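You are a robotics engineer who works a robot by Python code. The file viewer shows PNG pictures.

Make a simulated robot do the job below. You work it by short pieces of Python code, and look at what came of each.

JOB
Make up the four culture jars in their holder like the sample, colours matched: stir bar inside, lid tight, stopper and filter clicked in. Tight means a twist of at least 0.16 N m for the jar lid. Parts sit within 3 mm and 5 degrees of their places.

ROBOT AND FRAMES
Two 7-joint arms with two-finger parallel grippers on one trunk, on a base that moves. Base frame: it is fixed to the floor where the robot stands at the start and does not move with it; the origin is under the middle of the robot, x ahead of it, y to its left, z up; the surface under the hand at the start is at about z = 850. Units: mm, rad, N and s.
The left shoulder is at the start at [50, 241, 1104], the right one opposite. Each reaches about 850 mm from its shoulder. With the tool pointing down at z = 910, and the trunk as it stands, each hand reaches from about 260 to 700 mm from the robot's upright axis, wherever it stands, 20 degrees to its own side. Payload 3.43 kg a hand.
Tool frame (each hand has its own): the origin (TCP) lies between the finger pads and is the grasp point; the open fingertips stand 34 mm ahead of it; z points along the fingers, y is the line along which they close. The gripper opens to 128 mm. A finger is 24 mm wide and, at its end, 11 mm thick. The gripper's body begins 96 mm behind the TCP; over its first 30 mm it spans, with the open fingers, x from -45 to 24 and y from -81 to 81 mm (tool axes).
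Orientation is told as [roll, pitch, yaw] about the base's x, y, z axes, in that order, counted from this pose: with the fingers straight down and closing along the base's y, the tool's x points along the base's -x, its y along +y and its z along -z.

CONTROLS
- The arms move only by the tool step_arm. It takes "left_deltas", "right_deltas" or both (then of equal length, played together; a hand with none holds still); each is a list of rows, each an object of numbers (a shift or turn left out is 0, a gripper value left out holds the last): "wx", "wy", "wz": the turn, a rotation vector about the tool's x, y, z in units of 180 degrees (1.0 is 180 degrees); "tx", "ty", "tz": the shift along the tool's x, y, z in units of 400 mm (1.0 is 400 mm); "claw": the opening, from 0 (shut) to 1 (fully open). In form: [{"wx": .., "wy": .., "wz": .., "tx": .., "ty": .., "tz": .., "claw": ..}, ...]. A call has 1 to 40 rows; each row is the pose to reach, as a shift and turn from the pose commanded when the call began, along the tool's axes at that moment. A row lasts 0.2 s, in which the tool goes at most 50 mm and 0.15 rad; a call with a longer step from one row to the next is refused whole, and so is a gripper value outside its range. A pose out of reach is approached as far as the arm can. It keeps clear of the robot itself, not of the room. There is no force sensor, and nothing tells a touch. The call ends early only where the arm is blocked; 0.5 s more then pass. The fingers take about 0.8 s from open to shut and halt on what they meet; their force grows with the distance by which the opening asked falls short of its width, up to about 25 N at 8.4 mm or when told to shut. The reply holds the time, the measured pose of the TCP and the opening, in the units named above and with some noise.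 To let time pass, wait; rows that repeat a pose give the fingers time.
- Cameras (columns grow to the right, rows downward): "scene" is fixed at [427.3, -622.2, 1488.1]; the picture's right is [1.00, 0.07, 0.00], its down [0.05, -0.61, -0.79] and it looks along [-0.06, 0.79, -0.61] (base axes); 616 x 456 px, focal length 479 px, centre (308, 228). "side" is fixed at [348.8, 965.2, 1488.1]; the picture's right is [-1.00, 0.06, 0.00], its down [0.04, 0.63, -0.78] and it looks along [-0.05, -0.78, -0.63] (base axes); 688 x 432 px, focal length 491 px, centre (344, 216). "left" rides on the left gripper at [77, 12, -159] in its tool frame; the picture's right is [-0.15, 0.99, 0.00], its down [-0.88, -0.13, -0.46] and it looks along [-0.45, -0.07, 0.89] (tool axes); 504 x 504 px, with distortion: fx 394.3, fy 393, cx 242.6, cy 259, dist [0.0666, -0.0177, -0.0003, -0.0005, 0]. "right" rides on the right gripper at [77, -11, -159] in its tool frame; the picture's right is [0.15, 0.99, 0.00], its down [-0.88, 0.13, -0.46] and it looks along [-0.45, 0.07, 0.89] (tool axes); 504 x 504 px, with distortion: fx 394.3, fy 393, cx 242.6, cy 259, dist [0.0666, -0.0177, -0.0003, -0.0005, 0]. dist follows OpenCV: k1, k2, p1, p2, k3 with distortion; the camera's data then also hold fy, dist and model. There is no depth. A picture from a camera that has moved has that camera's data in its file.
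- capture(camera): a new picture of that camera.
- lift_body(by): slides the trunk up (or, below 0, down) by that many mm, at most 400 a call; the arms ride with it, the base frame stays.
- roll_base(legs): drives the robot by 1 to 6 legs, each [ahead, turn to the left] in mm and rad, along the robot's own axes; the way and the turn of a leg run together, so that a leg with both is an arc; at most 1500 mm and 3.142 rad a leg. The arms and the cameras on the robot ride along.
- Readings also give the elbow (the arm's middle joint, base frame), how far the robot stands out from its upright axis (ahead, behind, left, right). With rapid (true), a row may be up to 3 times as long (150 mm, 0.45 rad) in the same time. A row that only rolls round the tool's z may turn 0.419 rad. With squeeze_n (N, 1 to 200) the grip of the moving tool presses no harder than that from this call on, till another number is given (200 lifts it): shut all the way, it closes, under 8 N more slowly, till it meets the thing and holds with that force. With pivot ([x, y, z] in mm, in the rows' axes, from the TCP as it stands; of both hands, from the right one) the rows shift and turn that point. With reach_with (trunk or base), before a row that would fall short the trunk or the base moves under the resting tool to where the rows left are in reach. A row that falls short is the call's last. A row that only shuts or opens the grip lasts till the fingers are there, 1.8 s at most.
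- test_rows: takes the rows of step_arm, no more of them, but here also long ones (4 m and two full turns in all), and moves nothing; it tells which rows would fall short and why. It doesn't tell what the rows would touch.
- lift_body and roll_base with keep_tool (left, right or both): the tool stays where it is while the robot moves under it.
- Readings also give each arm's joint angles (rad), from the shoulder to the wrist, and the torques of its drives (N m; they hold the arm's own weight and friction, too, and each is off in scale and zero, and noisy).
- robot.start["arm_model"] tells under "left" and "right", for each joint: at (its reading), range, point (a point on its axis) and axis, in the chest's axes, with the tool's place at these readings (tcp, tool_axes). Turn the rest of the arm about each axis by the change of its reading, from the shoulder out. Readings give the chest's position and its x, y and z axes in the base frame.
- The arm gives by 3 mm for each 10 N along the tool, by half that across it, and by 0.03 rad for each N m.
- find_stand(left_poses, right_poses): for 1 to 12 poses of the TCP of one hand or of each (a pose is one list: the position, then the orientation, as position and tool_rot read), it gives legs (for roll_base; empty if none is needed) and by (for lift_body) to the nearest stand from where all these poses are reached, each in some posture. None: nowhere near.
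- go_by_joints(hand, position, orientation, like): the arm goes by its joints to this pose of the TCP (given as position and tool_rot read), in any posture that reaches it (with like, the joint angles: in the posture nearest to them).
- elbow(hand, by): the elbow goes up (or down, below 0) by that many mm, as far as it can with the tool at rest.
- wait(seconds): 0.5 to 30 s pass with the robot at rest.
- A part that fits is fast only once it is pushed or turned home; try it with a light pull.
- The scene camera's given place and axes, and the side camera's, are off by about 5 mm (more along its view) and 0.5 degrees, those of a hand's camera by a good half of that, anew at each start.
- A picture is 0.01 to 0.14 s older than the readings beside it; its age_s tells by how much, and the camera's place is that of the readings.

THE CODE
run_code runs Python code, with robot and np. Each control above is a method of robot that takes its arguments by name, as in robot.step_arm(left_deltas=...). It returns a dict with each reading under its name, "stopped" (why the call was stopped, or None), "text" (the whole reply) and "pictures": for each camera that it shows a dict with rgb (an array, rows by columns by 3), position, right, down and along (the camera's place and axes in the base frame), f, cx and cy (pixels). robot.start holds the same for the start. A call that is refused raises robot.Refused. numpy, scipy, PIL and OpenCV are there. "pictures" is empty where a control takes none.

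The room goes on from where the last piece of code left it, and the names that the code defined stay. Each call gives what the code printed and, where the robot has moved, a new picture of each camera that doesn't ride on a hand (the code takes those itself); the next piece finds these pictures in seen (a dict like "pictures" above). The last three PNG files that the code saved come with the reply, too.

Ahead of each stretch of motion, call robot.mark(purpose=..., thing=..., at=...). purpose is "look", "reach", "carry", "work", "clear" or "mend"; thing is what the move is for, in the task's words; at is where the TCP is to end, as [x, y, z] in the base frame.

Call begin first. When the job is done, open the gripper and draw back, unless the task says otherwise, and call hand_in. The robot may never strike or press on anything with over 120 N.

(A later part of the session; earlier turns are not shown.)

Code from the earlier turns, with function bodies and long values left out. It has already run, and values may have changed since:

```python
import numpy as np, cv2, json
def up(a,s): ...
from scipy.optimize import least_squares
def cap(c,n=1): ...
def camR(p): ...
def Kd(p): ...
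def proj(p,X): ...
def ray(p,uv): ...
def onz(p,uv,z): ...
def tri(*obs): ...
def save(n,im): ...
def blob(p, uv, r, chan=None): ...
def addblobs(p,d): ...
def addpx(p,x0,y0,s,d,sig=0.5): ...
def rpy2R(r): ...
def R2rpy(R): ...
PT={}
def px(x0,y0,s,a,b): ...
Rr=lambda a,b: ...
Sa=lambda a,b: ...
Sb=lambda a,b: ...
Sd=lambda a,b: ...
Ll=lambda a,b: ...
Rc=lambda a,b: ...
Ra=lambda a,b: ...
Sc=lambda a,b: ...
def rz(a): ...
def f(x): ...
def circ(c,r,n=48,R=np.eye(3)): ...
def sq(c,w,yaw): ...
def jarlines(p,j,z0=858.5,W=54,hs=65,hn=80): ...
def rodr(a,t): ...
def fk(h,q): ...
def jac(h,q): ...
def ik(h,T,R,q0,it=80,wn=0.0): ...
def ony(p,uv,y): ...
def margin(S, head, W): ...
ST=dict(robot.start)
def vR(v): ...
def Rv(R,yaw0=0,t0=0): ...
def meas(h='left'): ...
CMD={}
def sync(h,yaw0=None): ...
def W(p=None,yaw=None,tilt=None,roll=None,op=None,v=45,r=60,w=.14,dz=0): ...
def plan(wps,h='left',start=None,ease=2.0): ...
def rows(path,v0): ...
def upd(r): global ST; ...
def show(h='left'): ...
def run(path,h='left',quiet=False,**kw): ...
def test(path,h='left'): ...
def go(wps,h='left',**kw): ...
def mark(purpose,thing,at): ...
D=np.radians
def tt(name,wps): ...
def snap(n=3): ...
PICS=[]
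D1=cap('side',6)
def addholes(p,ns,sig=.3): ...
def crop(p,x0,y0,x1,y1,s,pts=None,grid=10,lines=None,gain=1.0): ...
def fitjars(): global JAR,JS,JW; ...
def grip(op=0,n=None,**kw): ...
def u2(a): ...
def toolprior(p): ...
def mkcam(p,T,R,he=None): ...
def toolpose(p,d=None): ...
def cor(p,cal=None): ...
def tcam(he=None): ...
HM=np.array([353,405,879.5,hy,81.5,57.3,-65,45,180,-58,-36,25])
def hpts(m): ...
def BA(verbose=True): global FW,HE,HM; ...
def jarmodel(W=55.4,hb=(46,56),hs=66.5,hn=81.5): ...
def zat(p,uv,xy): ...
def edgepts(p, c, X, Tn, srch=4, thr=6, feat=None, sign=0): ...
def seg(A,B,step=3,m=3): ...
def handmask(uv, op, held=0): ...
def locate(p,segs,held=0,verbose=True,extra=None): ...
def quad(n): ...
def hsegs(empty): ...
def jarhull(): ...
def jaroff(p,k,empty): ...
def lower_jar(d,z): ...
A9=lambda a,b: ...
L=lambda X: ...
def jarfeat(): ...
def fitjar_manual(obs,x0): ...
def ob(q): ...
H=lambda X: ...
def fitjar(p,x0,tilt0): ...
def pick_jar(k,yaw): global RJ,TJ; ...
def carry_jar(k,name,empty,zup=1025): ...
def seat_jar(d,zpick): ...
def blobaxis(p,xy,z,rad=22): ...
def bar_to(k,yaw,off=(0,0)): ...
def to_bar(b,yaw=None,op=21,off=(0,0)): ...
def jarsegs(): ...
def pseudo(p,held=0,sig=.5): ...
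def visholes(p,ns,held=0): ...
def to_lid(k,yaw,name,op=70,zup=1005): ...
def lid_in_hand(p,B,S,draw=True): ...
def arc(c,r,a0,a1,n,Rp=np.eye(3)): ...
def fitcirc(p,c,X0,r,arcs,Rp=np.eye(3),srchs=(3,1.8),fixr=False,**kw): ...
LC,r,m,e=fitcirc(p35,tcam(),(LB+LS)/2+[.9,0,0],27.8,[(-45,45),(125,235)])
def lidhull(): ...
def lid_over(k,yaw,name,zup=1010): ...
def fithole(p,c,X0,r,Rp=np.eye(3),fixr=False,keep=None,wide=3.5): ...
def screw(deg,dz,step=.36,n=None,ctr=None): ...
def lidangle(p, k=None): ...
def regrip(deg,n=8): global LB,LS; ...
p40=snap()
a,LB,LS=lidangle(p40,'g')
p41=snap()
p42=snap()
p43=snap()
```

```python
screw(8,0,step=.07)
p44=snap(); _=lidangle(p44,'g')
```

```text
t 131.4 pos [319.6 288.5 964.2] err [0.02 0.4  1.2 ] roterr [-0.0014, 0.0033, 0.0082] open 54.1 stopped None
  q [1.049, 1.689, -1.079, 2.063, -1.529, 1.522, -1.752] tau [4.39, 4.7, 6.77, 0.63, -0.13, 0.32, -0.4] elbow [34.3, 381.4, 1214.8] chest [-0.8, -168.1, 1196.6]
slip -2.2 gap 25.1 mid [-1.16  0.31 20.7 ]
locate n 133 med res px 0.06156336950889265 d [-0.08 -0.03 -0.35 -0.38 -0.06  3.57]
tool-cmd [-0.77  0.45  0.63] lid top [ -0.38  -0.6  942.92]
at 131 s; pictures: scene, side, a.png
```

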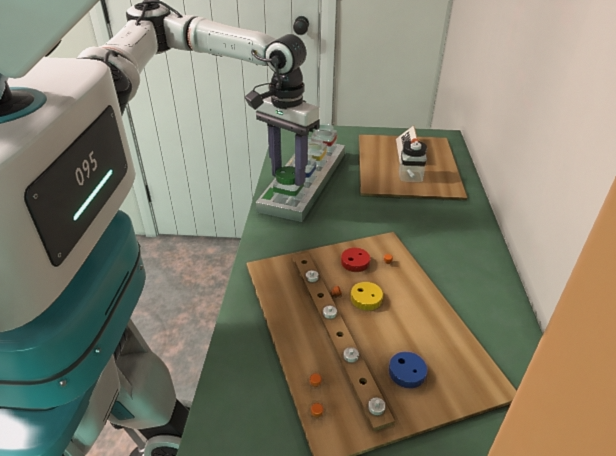

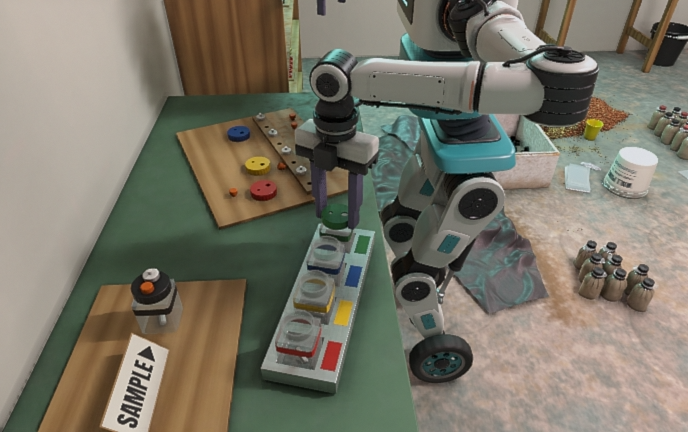

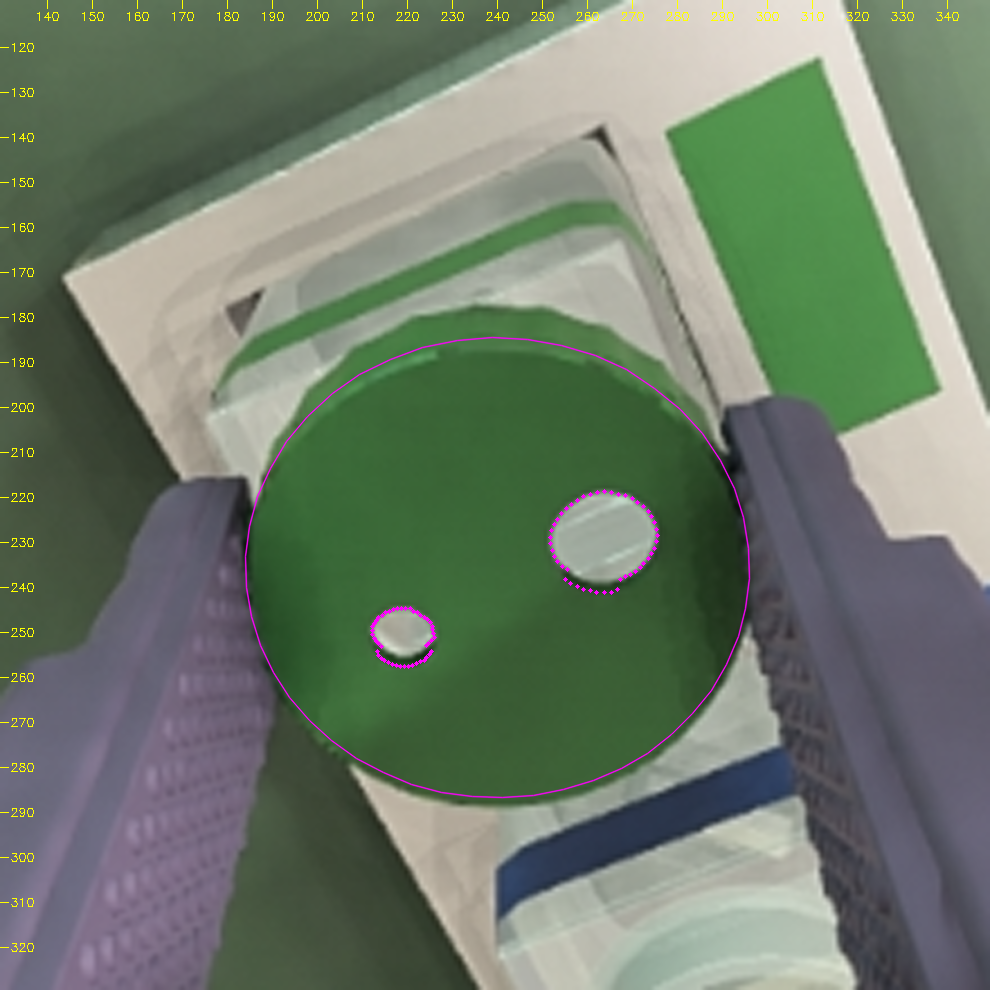

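```python
HOLE={}; LZ=943.3
def release_lid(k,name):
    mark('clear',name,CMD['left'][:3]+[0,0,40]); grip(68,quiet=True); p=snap(); a,b_,s_=lidangle(p,k); T,R=toolpose(p); c=cor(p)
    B=T+R@b_; S=T+R@s_; B[2]=S[2]=LZ
    HOLE[k]=(fithole(p,c,B,5.7)[0],fithole(p,c,S,3.5)[0]); print(k,HOLE[k],np.linalg.norm(HOLE[k][0]-HOLE[k][1])); return p
def pick_lid(k,yaw,name):
    global LB,LS,LC
    to_lid(k,yaw,name); grip(0,10); p=snap(); T,R=toolpose(p)
    LB,LS=lid_in_hand(p,R.T@(PT[k+'B']-T),R.T@(PT[k+'S']-T),draw=False)
    c0=(LB+LS)/2+.77*(LS-LB)/25; LC,r,m,e=fitcirc(p,tcam(),c0,27.8,[(-45,45),(125,235)]); print('LC',LC,c0,r,e)
    return p
p45=release_lid('g','green lid')
p46=pick_lid('b',200,'blue lid')
p47,d=lid_over('b',340,'blue lid')
```

```text
slip -2.8 gap 25.13 mid [-1.27  0.28 20.7 ]
locate n 122 med res px 0.05536396638534436 d [ 0.05 -0.   -0.32 -0.11 -0.14  1.78]
tool-cmd [-0.83  0.35  0.72] lid top [ -0.44  -0.67 943.02]
g (array([306.85, 292.46, 943.3 ]), array([331.23, 286.62, 943.3 ])) 25.077644092619863
24 every row is in reach
t 137.4 pos [ 547.9 -148.   893.5] err [0.13 0.1  0.  ] roterr [-0.0021, -0.0029, -0.0015] open 69.2 stopped None
  q [1.367, 0.087, -1.456, 1.033, -1.794, 1.546, 1.281] tau [15.49, -0.39, 6.16, 1.79, -0.1, -0.03, 0.01] elbow [352.4, 80.7, 1140.5] chest [-0.9, -168.9, 1202.3]
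t 138.9 pos [ 548.  -147.8  893.3] err [ 0.23  0.3  -0.2 ] roterr [-0.0021, -0.0029, -0.0015] open 55.8 stopped None
  q [1.367, 0.089, -1.456, 1.035, -1.796, 1.545, 1.281] tau [16.21, -0.7, 6.12, 1.82, -0.09, 0.02, -0.04] elbow [352.4, 80.7, 1140.5] chest [-0.9, -168.9, 1202.3]
holes [ -6.11 -11.54  21.01] 5.735511634499598 [ 5.56 10.56 21.  ] 3.4608256626711476 gap 24.98960502614029 centre [-0.28 -0.49 21.  ] angle -117.83969211905274
LC [-0.15 -0.12 21.  ] [ 0.08  0.19 21.  ] 27.70279808565668 0.13833166223093346
23 every row is in reach
t 144.0 pos [340.6 368.  982.1] err [-0.78 -0.31  0.3 ] roterr [-0.0025, 0.002, 0.0011] open 55.8 stopped None
  q [1.243, 1.66, -1.204, 1.77, -1.536, 1.604, 2.908] tau [4.85, 3.33, 7.18, -0.07, -0.12, -0.01, -0.1] elbow [41.0, 385.9, 1207.2] chest [-1.7, -169.1, 1198.5]
locate n 285 med res px 0.10488922066971273 d [ 0.17  2.1  -0.34  0.55 -0.33 -0.25]
lid top [340.4  370.13 960.72] off [ 1.09 -1.99] tool-cmd [-1.08  2.   -0.09]
at 144 s; pictures: scene, side, a.png
```

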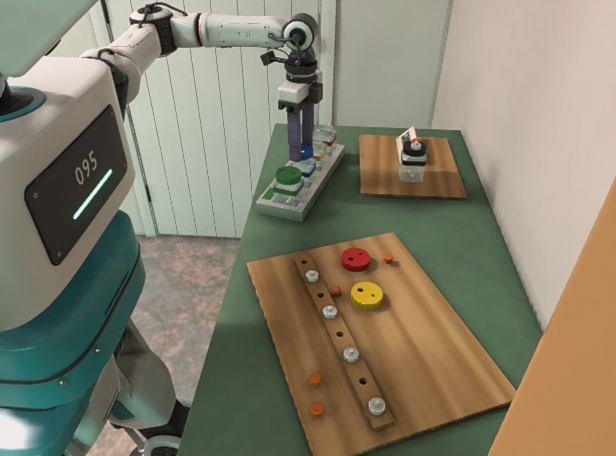

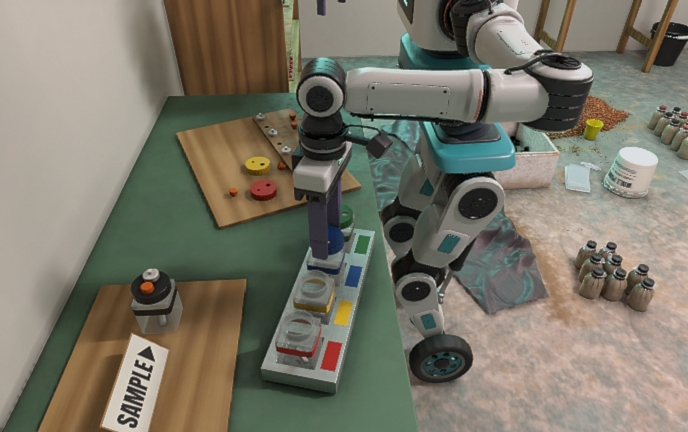

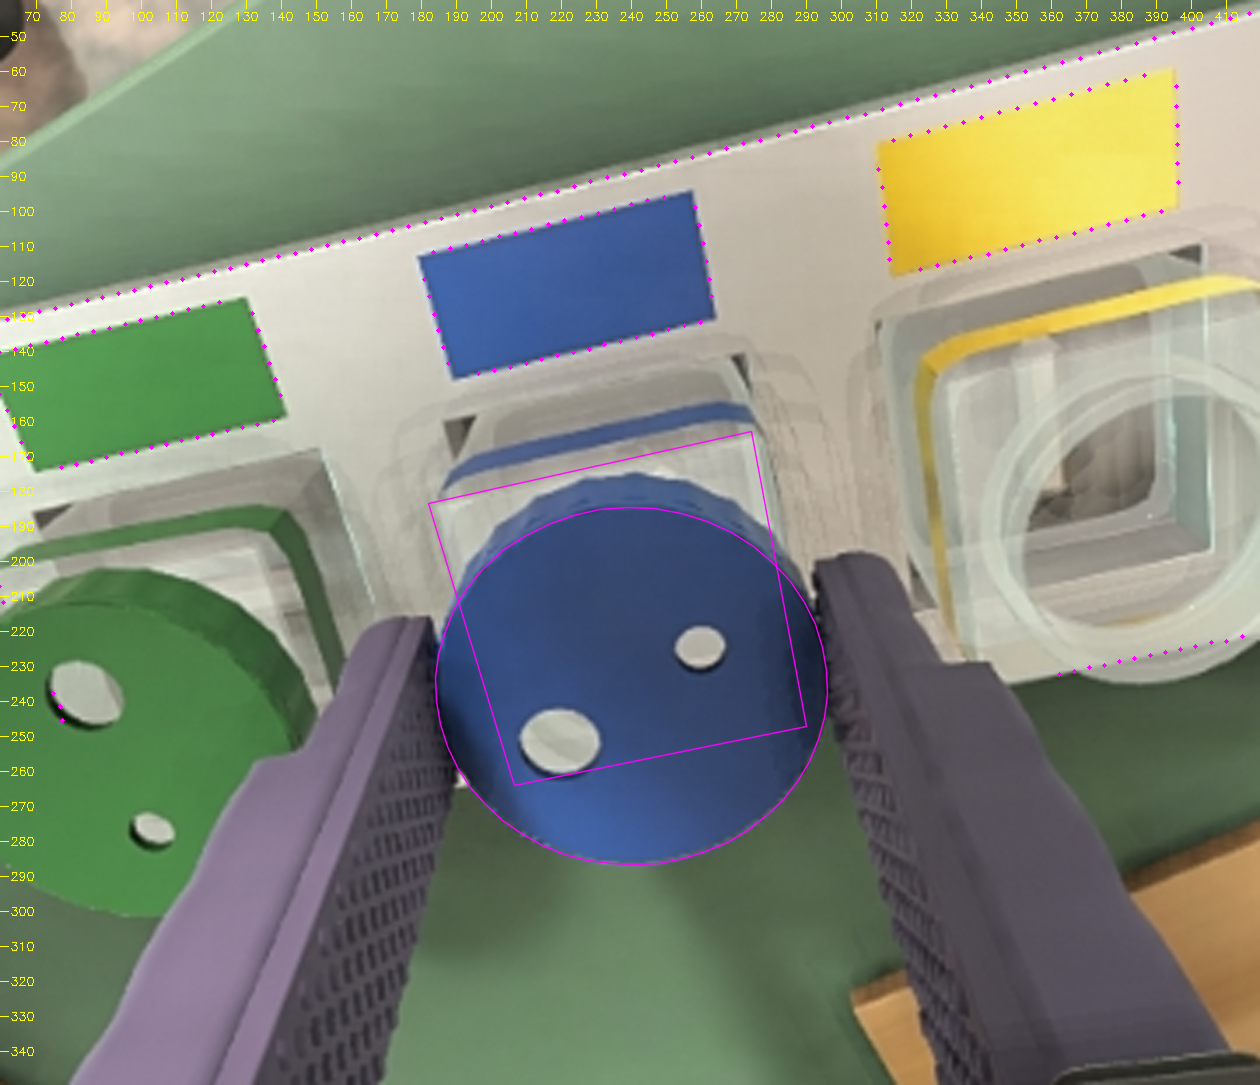

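```python
def holdershift(p):
    c=cor(p); X,Tn=[np.vstack(a) for a in zip(*[seg(PT[a],PT[b],2,2) for a,b in sum([quad('L'+k) for k in 'gbyr'],[])+[('H1','H2'),('H2','H3')]])]
    i,n,m=edgepts(p,c,X,Tn,2.5); c0=np.r_[HM[:2],0]
    o=least_squares(lambda x:((proj(c,(X[i]-c0)@rz(x[2]).T+c0+[x[0],x[1],0])-m)*n).sum(1),[0,0,0],loss='cauchy',f_scale=.3,x_scale=[1,1,.005]); return np.r_[o.x[:2],np.degrees(o.x[2])]
D4=cap('side',4)
print(holdershift(D1),holdershift(D4))
p47b=snap(); print(p47['position'],p47b['position']); locate(p47b,jarsegs(),lidhull()); print(toolpose(p47b)[0]-p47b['cmd'][:3])
print(fithole(p47b,cor(p47b),HOLE['g'][0],5.7)[0],fithole(p47b,cor(p47b),HOLE['g'][1],3.5)[0],HOLE['g'])
```

```text
[-0.11  0.4   0.06] [-0.14  0.36  0.07]
[ 270.7  405.5 1140.9] [ 270.7  405.5 1140.9]
locate n 284 med res px 0.1017988959403202 d [ 0.17  2.1  -0.34  0.55 -0.33 -0.26]
[-1.08  2.   -0.08]
[306.85 292.   943.3 ] [331.25 286.05 943.3 ] (array([306.85, 292.46, 943.3 ]), array([331.23, 286.62, 943.3 ]))
at 144 s; pictures: none, as the robot has not moved
```

```python
def set_lid(k,d,name):
    v=CMD['left'].copy(); xy=v[:2]+d; z=949.4+LC[2]-1.7
    run(plan([W([*xy,v[2]-2.5],v=4,r=1),W([*xy,z],v=4)],ease=1))
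    p=snap(); a,_,_=lidangle(p,k); T,R=toolpose(p); X=T+R@LC
    return p,X
p48,X=set_lid('b',d*.9,'blue lid')
if abs(X[2]-949.4)<1.3 and np.linalg.norm(X[:2]-PT['Pb'][:2])<1.5:
    mark('work','blue lid',[*CMD['left'][:2],963])
    screw(334,-3.6,n=8)
    p49=snap(); _=lidangle(p49,'b')
```

```text
t 145.1 pos [341.4 366.2 971. ] err [-0.96 -0.32  2.3 ] roterr [0.0015, -0.0016, 0.0001] open 55.8 stopped None
  q [1.223, 1.653, -1.22, 1.775, -1.545, 1.569, 2.915] tau [2.92, 3.09, 5.25, 0.49, 0.06, -0.31, -0.11] elbow [40.9, 384.8, 1207.3] chest [-2.1, -169.6, 1198.7]
slip 0.2 gap 24.98 mid [-0.3 -0.5 21. ]
locate n 255 med res px 0.09405772253801 d [ 0.02  0.51  0.15 -1.38 -2.21  0.93]
tool-cmd [-0.76  0.97  2.56] lid top [  0.29  -0.78 950.26]
t 149.1 pos [342.6 366.3 968.3] err [ 0.29 -0.16  3.2 ] roterr [0.003, 0.0003, 0.0063] open 55.8 stopped None
  q [1.122, 1.656, -1.136, 1.775, -1.538, 1.552, -2.908] tau [3.35, 5.0, 6.33, 0.69, -0.08, -0.12, -0.11] elbow [44.9, 381.4, 1207.0] chest [-1.9, -169.4, 1198.0]
slip 0.1 gap 24.96 mid [-0.32 -0.5  21.  ]
locate n 241 med res px 0.09564328649196686 d [-0.36  0.54 -0.69 -0.57 -0.24  0.73]
tool-cmd [-0.48  0.74  2.34] lid top [  0.5   -1.   946.44]
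at 149 s; pictures: scene, side, a.png
```

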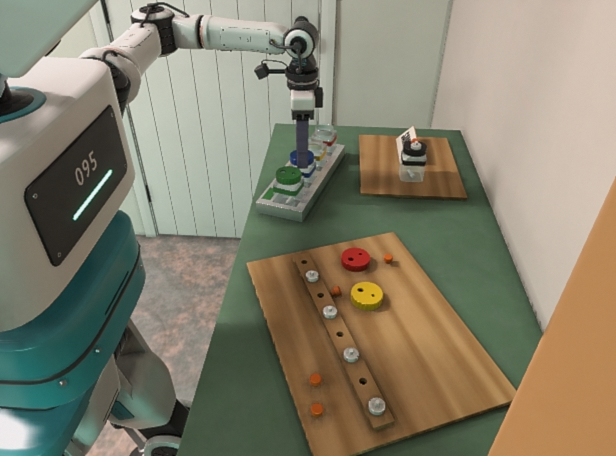

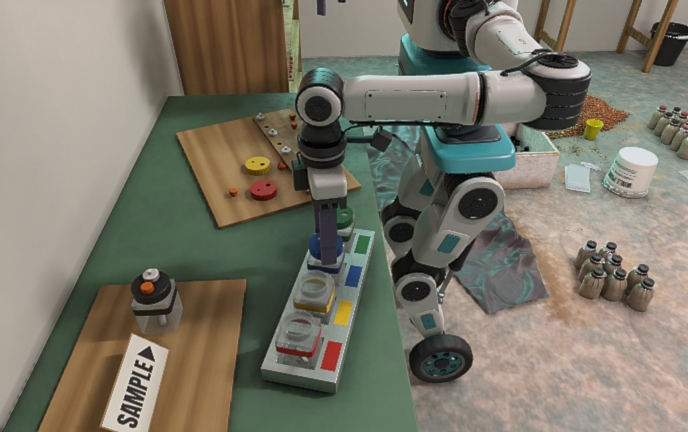

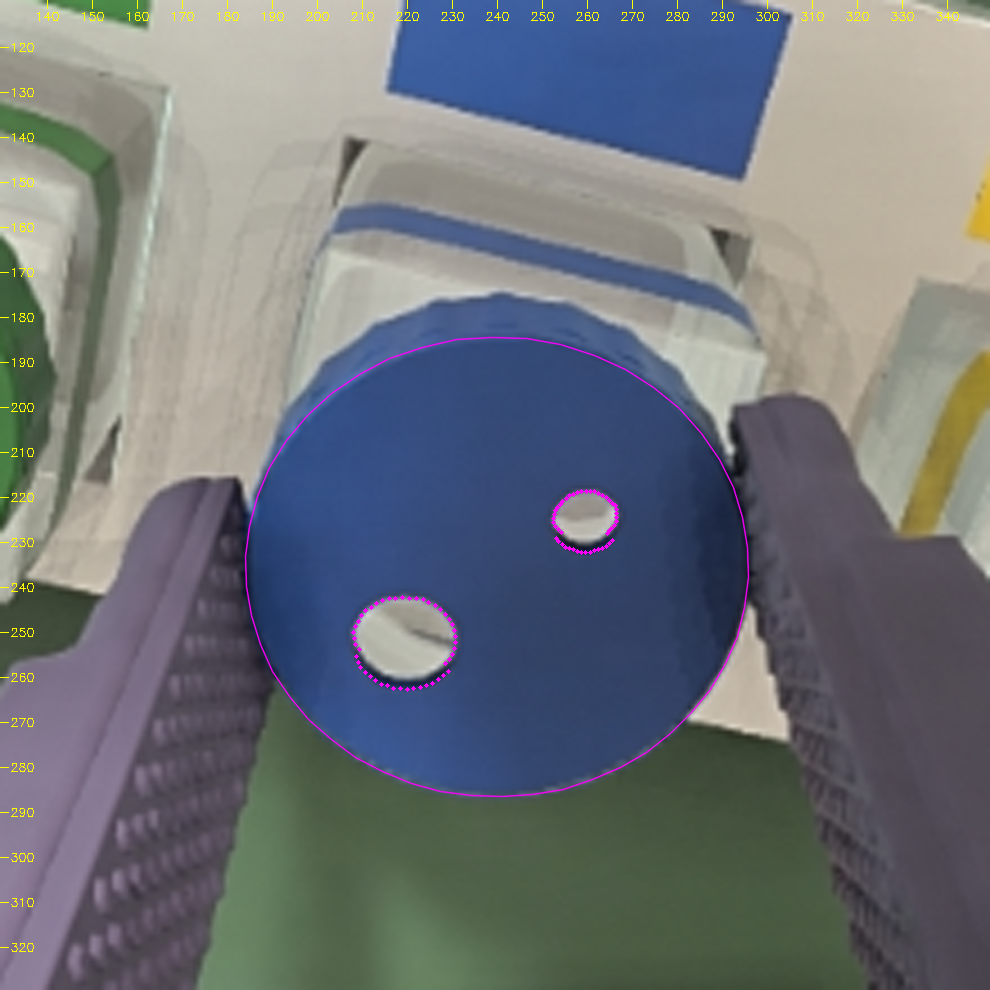

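```python
def regrip(deg,dz,n=8):
    global LB,LS
    grip(66,quiet=True); screw(-deg,dz,step=.4); grip(0,n,quiet=True)
    Rz=rz(D(deg)); LB,LS=LC+Rz@(LB-LC),LC+Rz@(LS-LC)
def tighten(k,first):
    global LB,LS
    p=snap(); a,LB,LS=lidangle(p,k)
    screw(first,-1.0-first/90,step=.3); tot=first
    for i in range(8):
        p=snap(); a,_,_=lidangle(p,k); tau=ST['left_joint torques'][6]
        print('--- turned',tot,'tau',tau,'slip',a)
        if (tau<-.33 and a<-1.2) or a<-4 or ST['left_joint angles'][6]<-2.75: break
        s=10 if (tau<-.2 or a<-.7) else 25
        screw(s,-s/120,step=.15); tot+=s
    return p
regrip(262,2.0)
p50=tighten('b',200)
```

```text
t 152.7 pos [340.9 366.4 967.4] err [-1.67 -0.13  0.3 ] roterr [-0.0041, -0.0039, 0.0037] open 65.8 stopped None
  q [1.007, 1.669, -1.03, 1.773, -1.52, 1.536, 1.651] tau [4.72, 6.57, 7.95, 0.03, -0.04, -0.02, -0.07] elbow [40.8, 384.1, 1214.6] chest [-0.5, -168.6, 1195.2]
slip 0.2 gap 24.94 mid [-1.71  0.22 21.  ]
locate n 166 med res px 0.10892646844048161 d [ 1.05  1.93 -0.26 -0.98  0.04  0.05]
tool-cmd [-0.48  2.21  0.19] lid top [  0.58   0.31 946.29]
t 157.0 pos [341.9 367.  964.2] err [-0.43  0.72  0.32] roterr [-0.0078, 0.0074, 0.0062] open 55.5 stopped None
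  q [1.012, 1.658, -1.035, 1.765, -1.524, 1.548, -1.836] tau [5.12, 4.55, 7.72, 0.24, -0.13, -0.47, -0.28] elbow [44.6, 382.2, 1207.4] chest [-0.6, -168.0, 1194.9]
slip -2.2 gap 25.09 mid [-2.01  0.22 21.  ]
locate n 158 med res px 0.05769036742791174 d [-0.33 -0.19  0.05  0.13  0.65 -0.81]
tool-cmd [-0.94  0.76  0.55] lid top [ -0.13  -1.14 943.42]
--- turned 200 tau -0.28 slip -2.20036383892554
t 157.9 pos [342.  367.  963.7] err [-0.31  0.7  -0.1 ] roterr [-0.0045, 0.0004, 0.0047] open 55.7 stopped None
  q [1.005, 1.663, -1.031, 1.772, -1.522, 1.538, -2.009] tau [4.97, 6.42, 7.59, 0.57, 0.06, -0.21, -0.35] elbow [42.8, 383.1, 1208.1] chest [-0.3, -167.9, 1194.9]
slip -5.9 gap 25.15 mid [-2.1   0.16 21.  ]
locate n 166 med res px 0.0541122575981371 d [-0.92  0.44 -0.15 -0.07  1.41  0.37]
tool-cmd [-0.94  0.68  0.25] lid top [ -0.01  -1.17 943.05]
--- turned 210 tau -0.35 slip -5.883712359361965
at 158 s; pictures: scene, side, a.png
```

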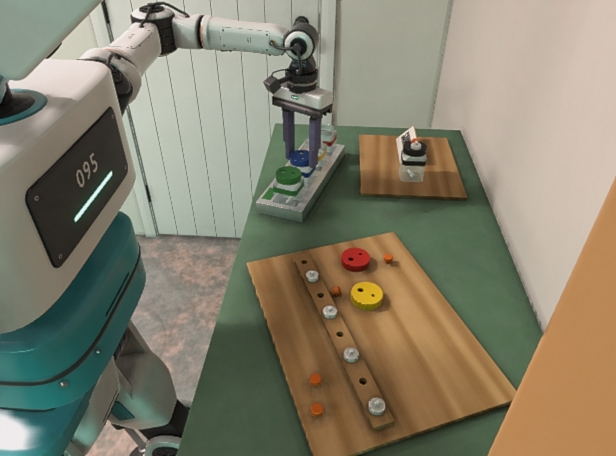

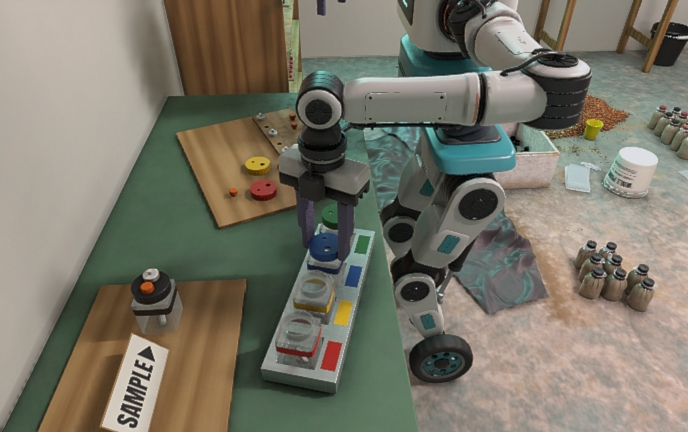

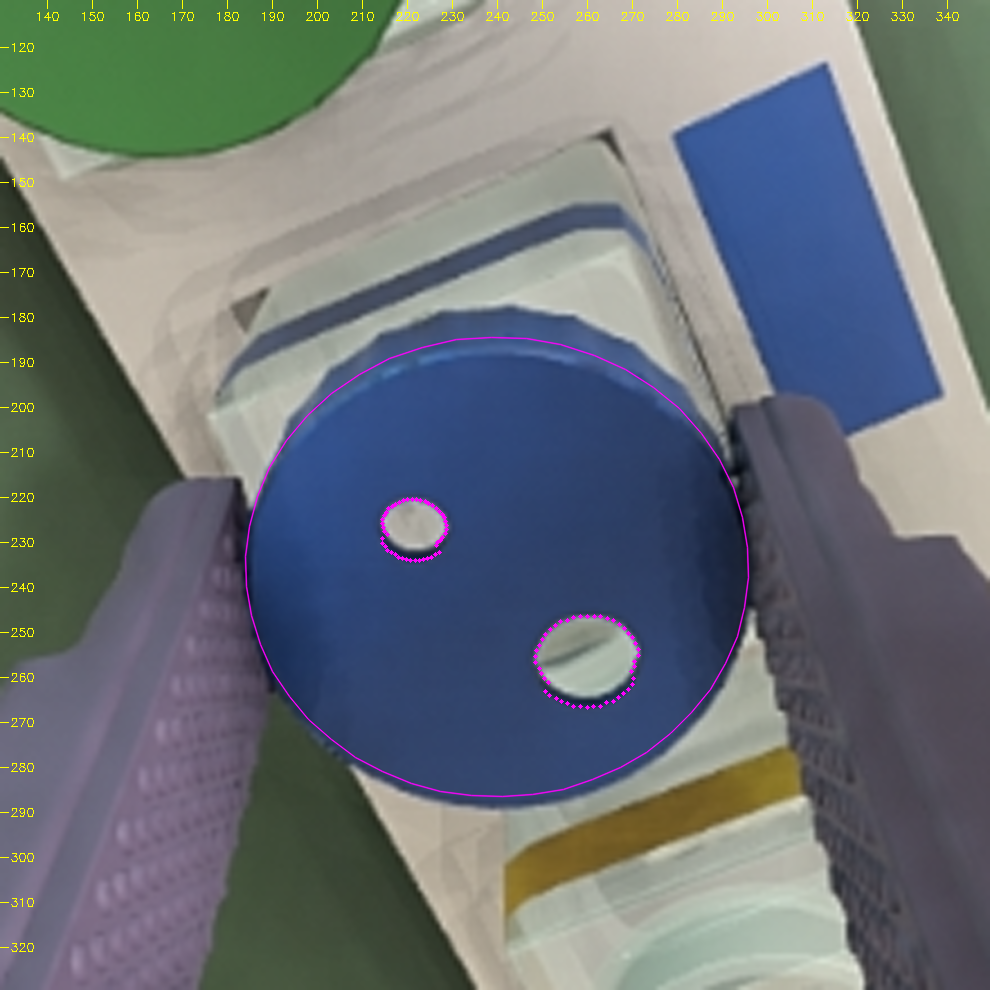

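```python
p51=release_lid('b','blue lid')
p52=pick_lid('y',200,'yellow lid')
p53,d=lid_over('y',355,'yellow lid')
```

```text
slip -6.6 gap 25.03 mid [-1.88  0.53 21.  ]
locate n 157 med res px 0.05872958422755366 d [-0.16 -0.27  0.13 -0.36  0.66 -0.15]
tool-cmd [-0.99  0.77  0.27] lid top [ -0.06  -1.09 943.07]
b (array([339.54, 381.07, 943.3 ]), array([343.92, 356.49, 943.3 ])) 24.968346269787453
24 every row is in reach
t 164.5 pos [488.4   5.4 893.4] err [-0.08  0.89 -0.1 ] roterr [-0.0001, 0.0032, 0.0035] open 71.7 stopped None
  q [1.246, 0.62, -1.335, 1.611, -1.829, 1.623, 1.302] tau [13.63, 0.28, 7.26, 2.16, 0.0, 0.04, -0.05] elbow [296.3, 239.2, 1120.6] chest [-1.4, -168.2, 1199.4]
t 165.7 pos [488.3   5.2 893.4] err [-0.18  0.69 -0.1 ] roterr [-0.0001, 0.0032, 0.0035] open 56.2 stopped None
  q [1.246, 0.62, -1.335, 1.611, -1.829, 1.623, 1.302] tau [13.85, 0.78, 7.45, 2.11, -0.04, 0.07, -0.06] elbow [296.3, 239.2, 1120.6] chest [-1.4, -168.2, 1199.4]
holes [-8.62 -9.7  20.91] 5.705189884136306 [ 8.19  8.82 20.83] 3.4321273689655483 gap 25.014837314716324 centre [-0.21 -0.44 20.87] angle -132.2246814049441
LC [ 0.17 -0.27 20.87] [ 0.3   0.13 20.87] 27.690630321498368 0.1827105378918859
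25 every row is in reach
t 171.1 pos [362.5 448.5 980.6] err [-1.49  1.15 -1.07] roterr [0.0032, 0.0017, -0.0007] open 56.0 stopped None
  q [1.272, 1.555, -1.204, 1.412, -1.59, 1.639, 2.906] tau [5.97, 3.71, 7.06, 0.14, -0.04, -0.05, -0.05] elbow [71.5, 382.5, 1194.4] chest [-1.1, -168.0, 1197.7]
locate n 257 med res px 0.12997389900093126 d [ 0.69  0.37  0.37  1.6  -1.95  0.19]
lid top [362.78 448.11 960.54] off [ 1.02 -1.01] tool-cmd [-1.01  0.9  -0.26]
at 171 s; pictures: scene, side, a.png
```

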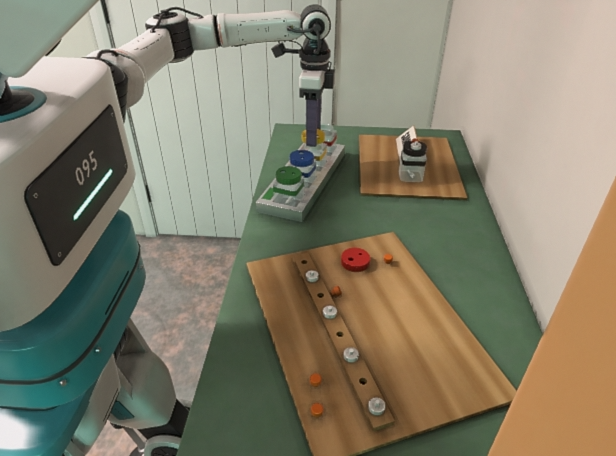

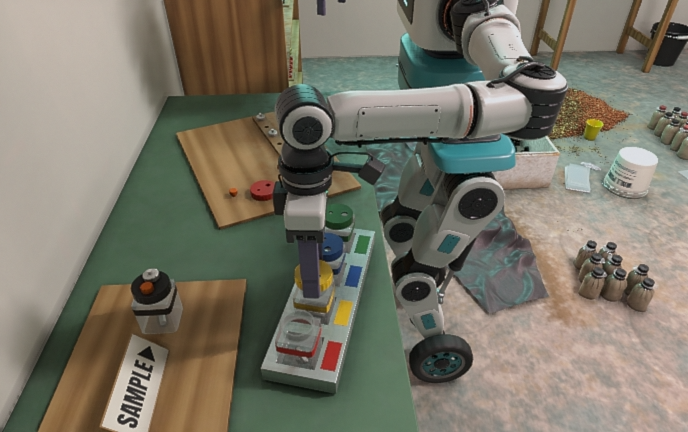

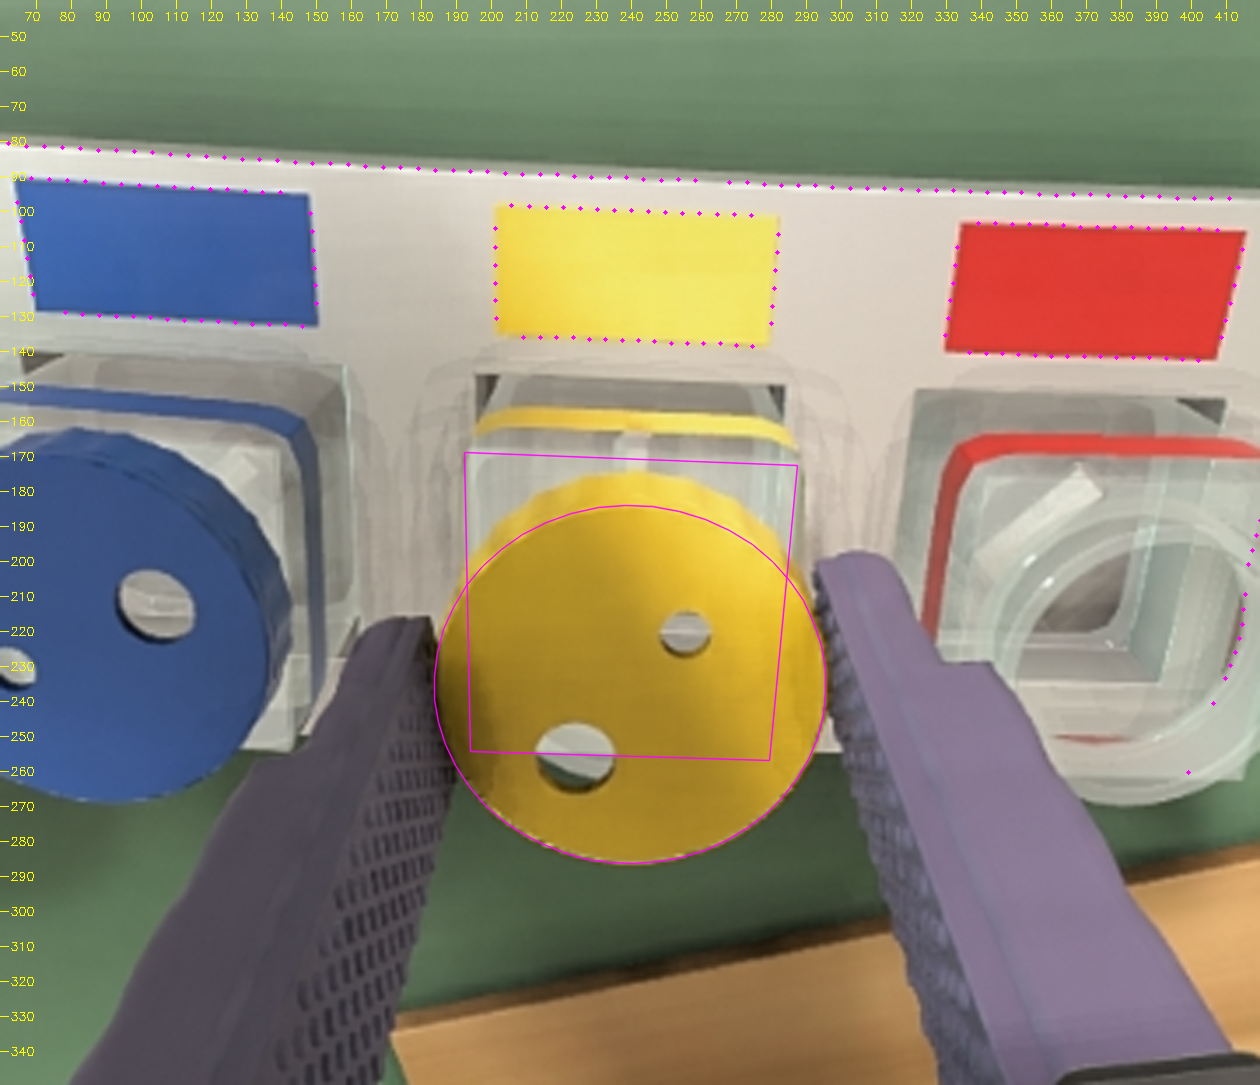

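```python
def do_lid(k,d,name):
    p,X=set_lid(k,d,name)
    if not(abs(X[2]-949.7)<1.4 and np.linalg.norm(X[:2]-PT['P'+k][:2])<1.7): print('check seat'); return
    mark('work',name,[*CMD['left'][:2],963])
    screw(334,-3.6,n=8)
    p=snap(); a,_,_=lidangle(p,k); T,R=toolpose(p); X2=T+R@LC
    if abs(a)>2 or X[2]-X2[2]<2.5: print('check thread'); return
    regrip(255,float(np.clip(T[2]-CMD['left'][2],0,2.5)))
    return tighten(k,205)
p54=do_lid('y',d*.8,'yellow lid')
```

```text
t 172.3 pos [364.6 446.2 969.1] err [-0.2  -0.35  0.53] roterr [-0.0062, -0.0015, 0.0013] open 55.8 stopped None
  q [1.251, 1.555, -1.216, 1.408, -1.576, 1.602, 2.902] tau [4.87, 4.03, 6.21, 1.03, 0.05, 0.05, -0.03] elbow [70.8, 382.8, 1196.8] chest [-1.3, -168.1, 1197.7]
slip -3.0 gap 25.01 mid [-0.4  -0.5  20.87]
locate n 253 med res px 0.12237394214470043 d [-0.06  0.95  0.4   2.01 -0.71 -1.39]
tool-cmd [-0.77  0.71  1.76] lid top [  0.08  -0.17 949.46]
t 176.2 pos [363.4 448.  966.2] err [-1.28  1.39  1.23] roterr [-0.0034, -0.0024, 0.0025] open 55.8 stopped None
  q [1.045, 1.555, -1.021, 1.408, -1.58, 1.593, -2.923] tau [4.92, 6.23, 6.6, 0.87, -0.02, 0.07, -0.1] elbow [73.6, 383.1, 1196.4] chest [-1.1, -168.1, 1197.7]
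slip -3.4 gap 25.15 mid [-0.52 -0.49 20.87]
locate n 240 med res px 0.24778149065300167 d [ 0.39 -0.39 -0.45  1.67 -0.28  1.44]
tool-cmd [-0.74  0.33  1.26] lid top [  0.14  -0.52 945.36]
check thread
at 176 s; pictures: scene, side, a.png
```

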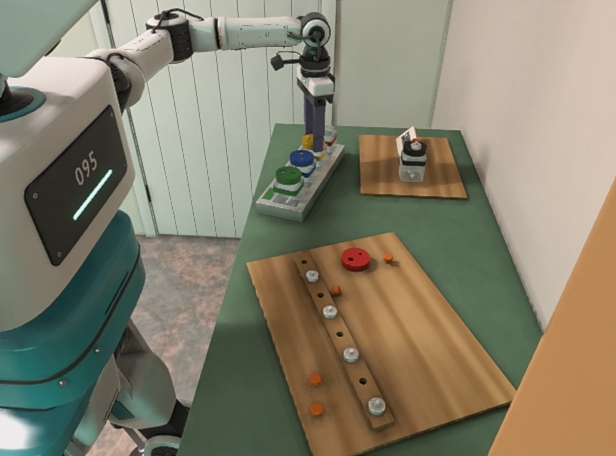

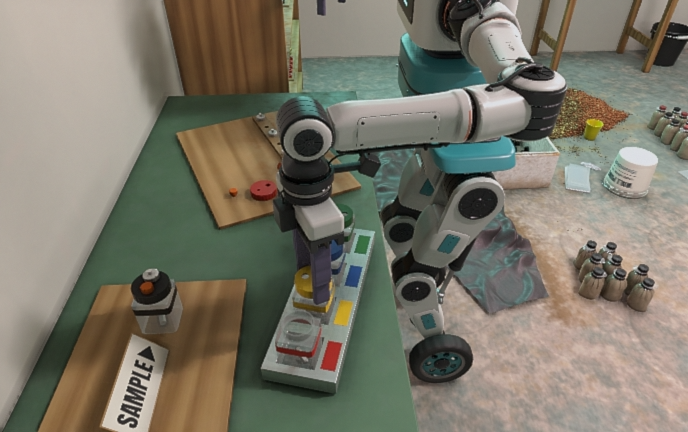

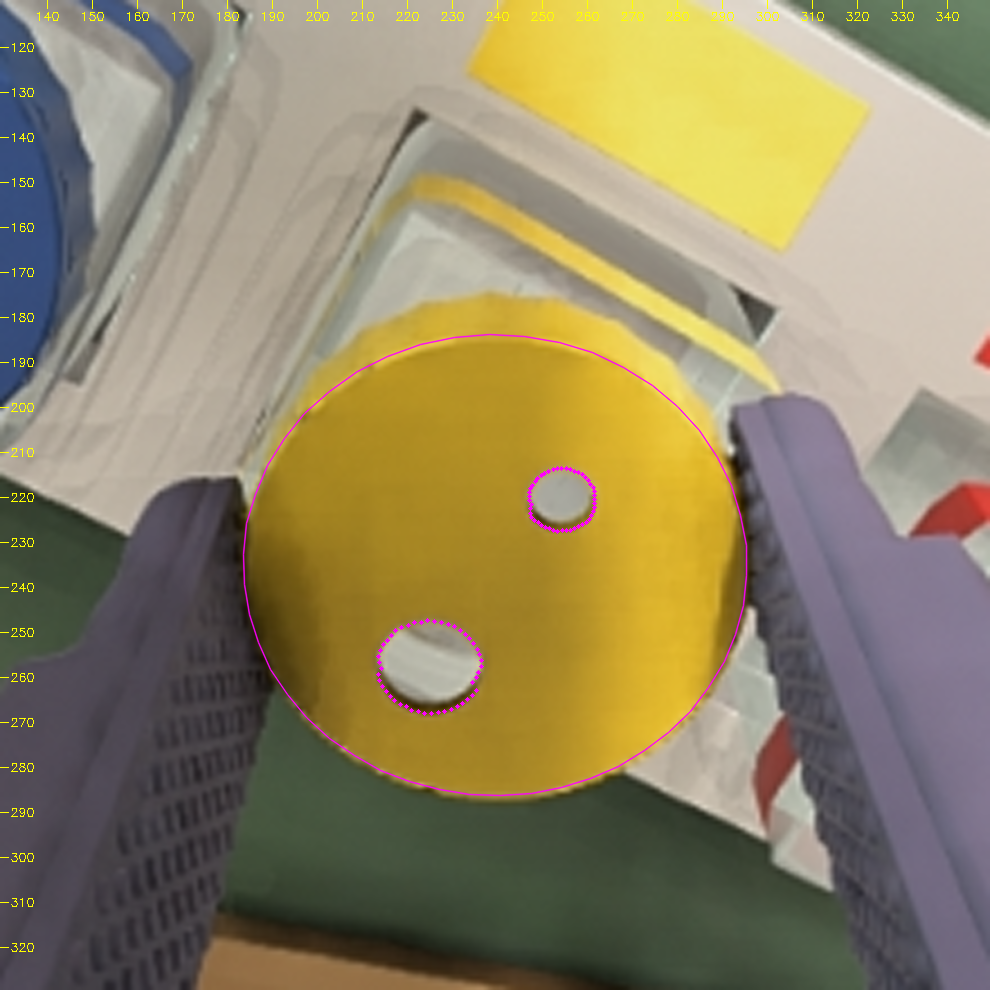

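```python
a,LB,LS=lidangle(PICS[-1])
regrip(255,1.2)
p54=tighten('y',205)
```

```text
slip -3.4 gap 25.15 mid [-0.52 -0.49 20.87]
t 180.0 pos [364.5 446.4 965.9] err [-0.37  0.23 -0.27] roterr [-0.0057, -0.0036, 0.0011] open 65.5 stopped None
  q [0.923, 1.557, -0.899, 1.414, -1.578, 1.59, 1.525] tau [5.86, 7.91, 7.46, 0.5, -0.04, 0.02, -0.08] elbow [69.8, 382.5, 1194.3] chest [-1.1, -168.0, 1197.7]
slip -0.5 gap 25.13 mid [-0.89  0.3  20.87]
locate n 167 med res px 0.07825629092130654 d [-0.13  1.13 -0.25 -0.3   0.98 -0.7 ]
tool-cmd [-0.53  1.18 -0.29] lid top [  0.34   0.28 945.01]
t 184.7 pos [363.4 447.3 963.2] err [-1.03  0.75  0.31] roterr [-0.0, -0.0032, -0.0022] open 54.8 stopped None
  q [0.838, 1.557, -0.822, 1.417, -1.583, 1.585, -2.053] tau [6.15, 8.92, 7.01, 0.56, 0.11, 0.07, -0.03] elbow [69.8, 382.5, 1194.3] chest [-1.1, -168.0, 1197.7]
slip -7.3 gap 25.26 mid [-1.61  0.25 20.87]
locate n 176 med res px 0.07475842302884757 d [-0.04 -0.68  0.06  1.61  0.12  0.81]
tool-cmd [-0.99 -0.12  0.17] lid top [ -0.12  -0.87 942.19]
--- turned 205 tau -0.03 slip -7.292772772515605
at 185 s; pictures: scene, side, a.png
```

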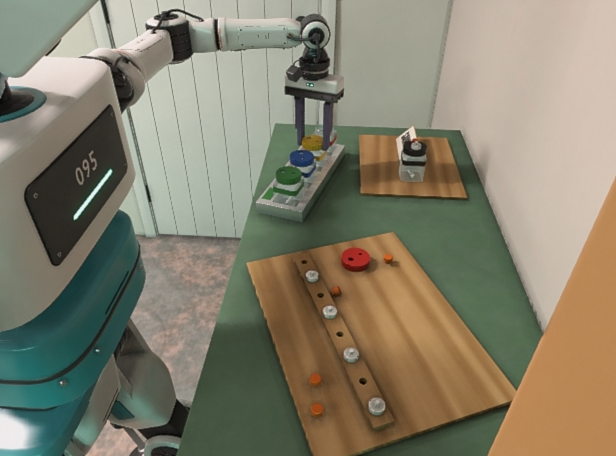

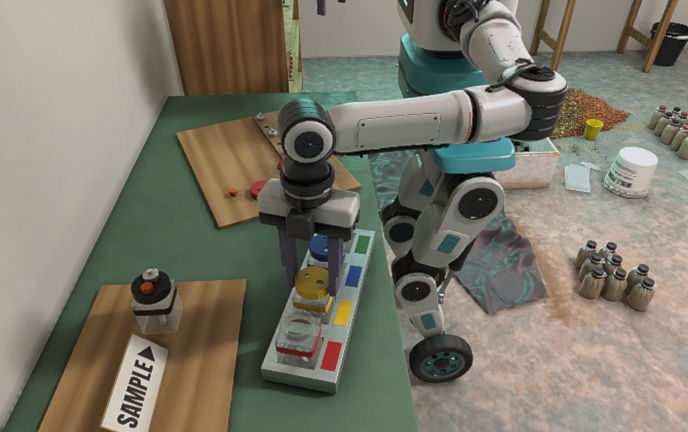

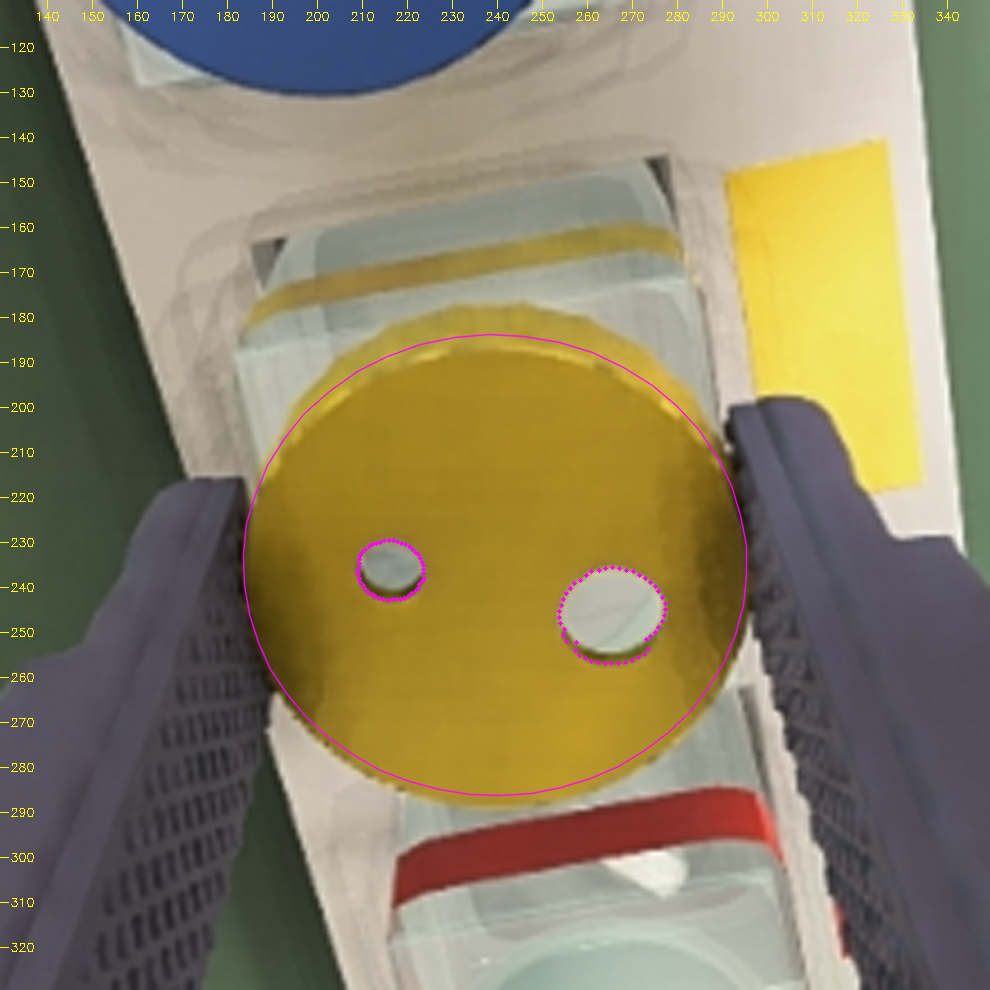

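```python
screw(9,0,step=.07,n=10)
p55=snap(); _=lidangle(p55,'y')
```

```text
t 185.8 pos [363.4 447.6 963.2] err [-1.07  1.02  0.31] roterr [-0.0036, -0.0004, 0.0089] open 54.0 stopped None
  q [0.836, 1.555, -0.819, 1.414, -1.581, 1.587, -2.201] tau [5.73, 8.82, 7.48, 0.47, -0.34, 0.02, -0.31] elbow [69.6, 380.2, 1196.0] chest [-1.1, -168.2, 1197.7]
slip -11.0 gap 25.27 mid [-1.49  0.22 20.87]
locate n 172 med res px 0.06197626220016089 d [-0.16 -0.54 -0.13  2.13 -0.07  0.98]
tool-cmd [-1.05  0.17  0.13] lid top [ -0.2   -0.62 942.16]
at 186 s; pictures: scene, side, a.png
```

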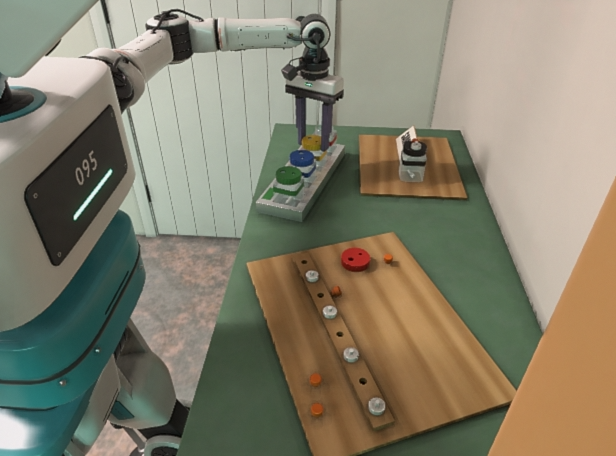

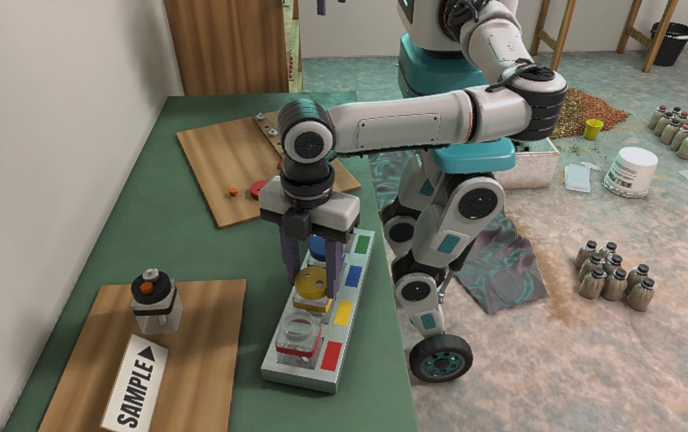

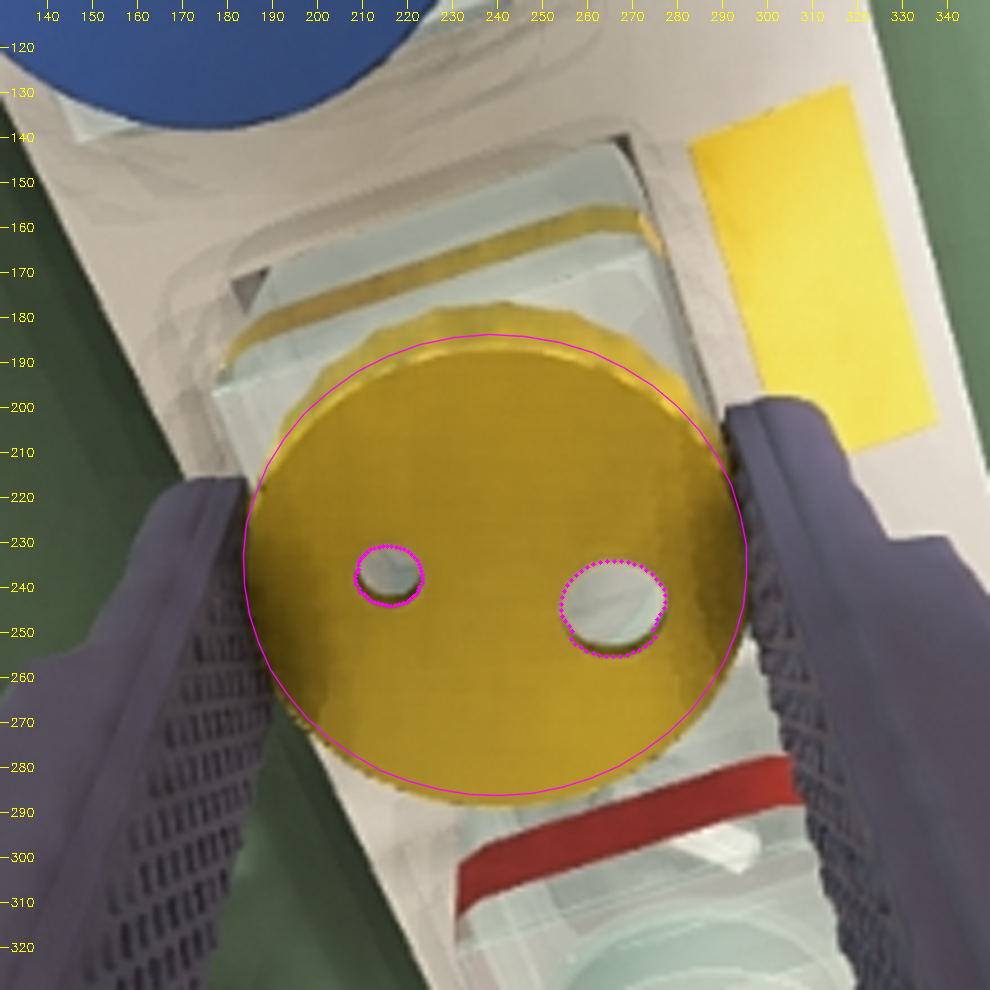

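```python
p56=release_lid('y','yellow lid')
p57=pick_lid('r',200,'red lid')
p58,d=lid_over('r',373,'red lid')
```

```text
slip -11.7 gap 25.27 mid [-1.25  0.07 20.87]
locate n 169 med res px 0.06167211549921896 d [ 0.12 -0.12 -0.4   2.63 -0.09  0.07]
tool-cmd [-1.12  0.23  0.16] lid top [ -0.26  -0.55 942.18]
y (array([354.73, 456.45, 943.3 ]), array([372.46, 438.68, 943.3 ])) 25.102961813187846
24 every row is in reach
t 191.7 pos [468.4 102.  893.7] err [-0.65  0.41  0.2 ] roterr [-0.0016, 0.0015, -0.0055] open 68.9 stopped None
  q [1.11, 0.869, -1.168, 1.723, -1.85, 1.651, 1.121] tau [11.98, 2.0, 7.16, 2.16, -0.09, -0.05, -0.02] elbow [242.8, 298.2, 1113.4] chest [0.0, -168.4, 1199.3]
t 192.9 pos [468.4 101.9 893.6] err [-0.65  0.31  0.1 ] roterr [0.0003, 0.0022, 0.0035] open 56.3 stopped None
  q [1.11, 0.869, -1.168, 1.723, -1.852, 1.651, 1.127] tau [11.99, 1.97, 7.54, 1.81, -0.06, 0.01, -0.04] elbow [242.8, 298.2, 1113.4] chest [0.0, -168.4, 1199.3]
holes [-12.18   4.71  21.25] 5.749449967816084 [11.09 -4.5  21.16] 3.472799337693314 gap 25.025724317668836 centre [-0.55  0.11 21.2 ] angle 158.40147022779564
LC [-0.15 -0.15 21.2 ] [ 0.17 -0.18 21.2 ] 27.66050722482989 0.1114735185117636
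27 every row is in reach
t 198.8 pos [385.2 526.3 981.1] err [-0.71  0.14 -0.9 ] roterr [-0.0022, 0.0005, -0.0009] open 56.2 stopped None
  q [1.229, 1.349, -0.998, 0.911, -1.778, 1.712, 2.89] tau [8.41, 4.5, 6.05, 1.55, -0.18, 0.09, -0.05] elbow [129.8, 370.6, 1181.5] chest [-1.3, -168.6, 1197.9]
locate n 173 med res px 0.09579482587009916 d [-0.75  0.43  0.29  1.48  0.09 -0.42]
lid top [384.57 526.61 960.54] off [ 1.53 -0.55] tool-cmd [-1.52  0.54 -0.26]
at 199 s; pictures: scene, side, a.png
```

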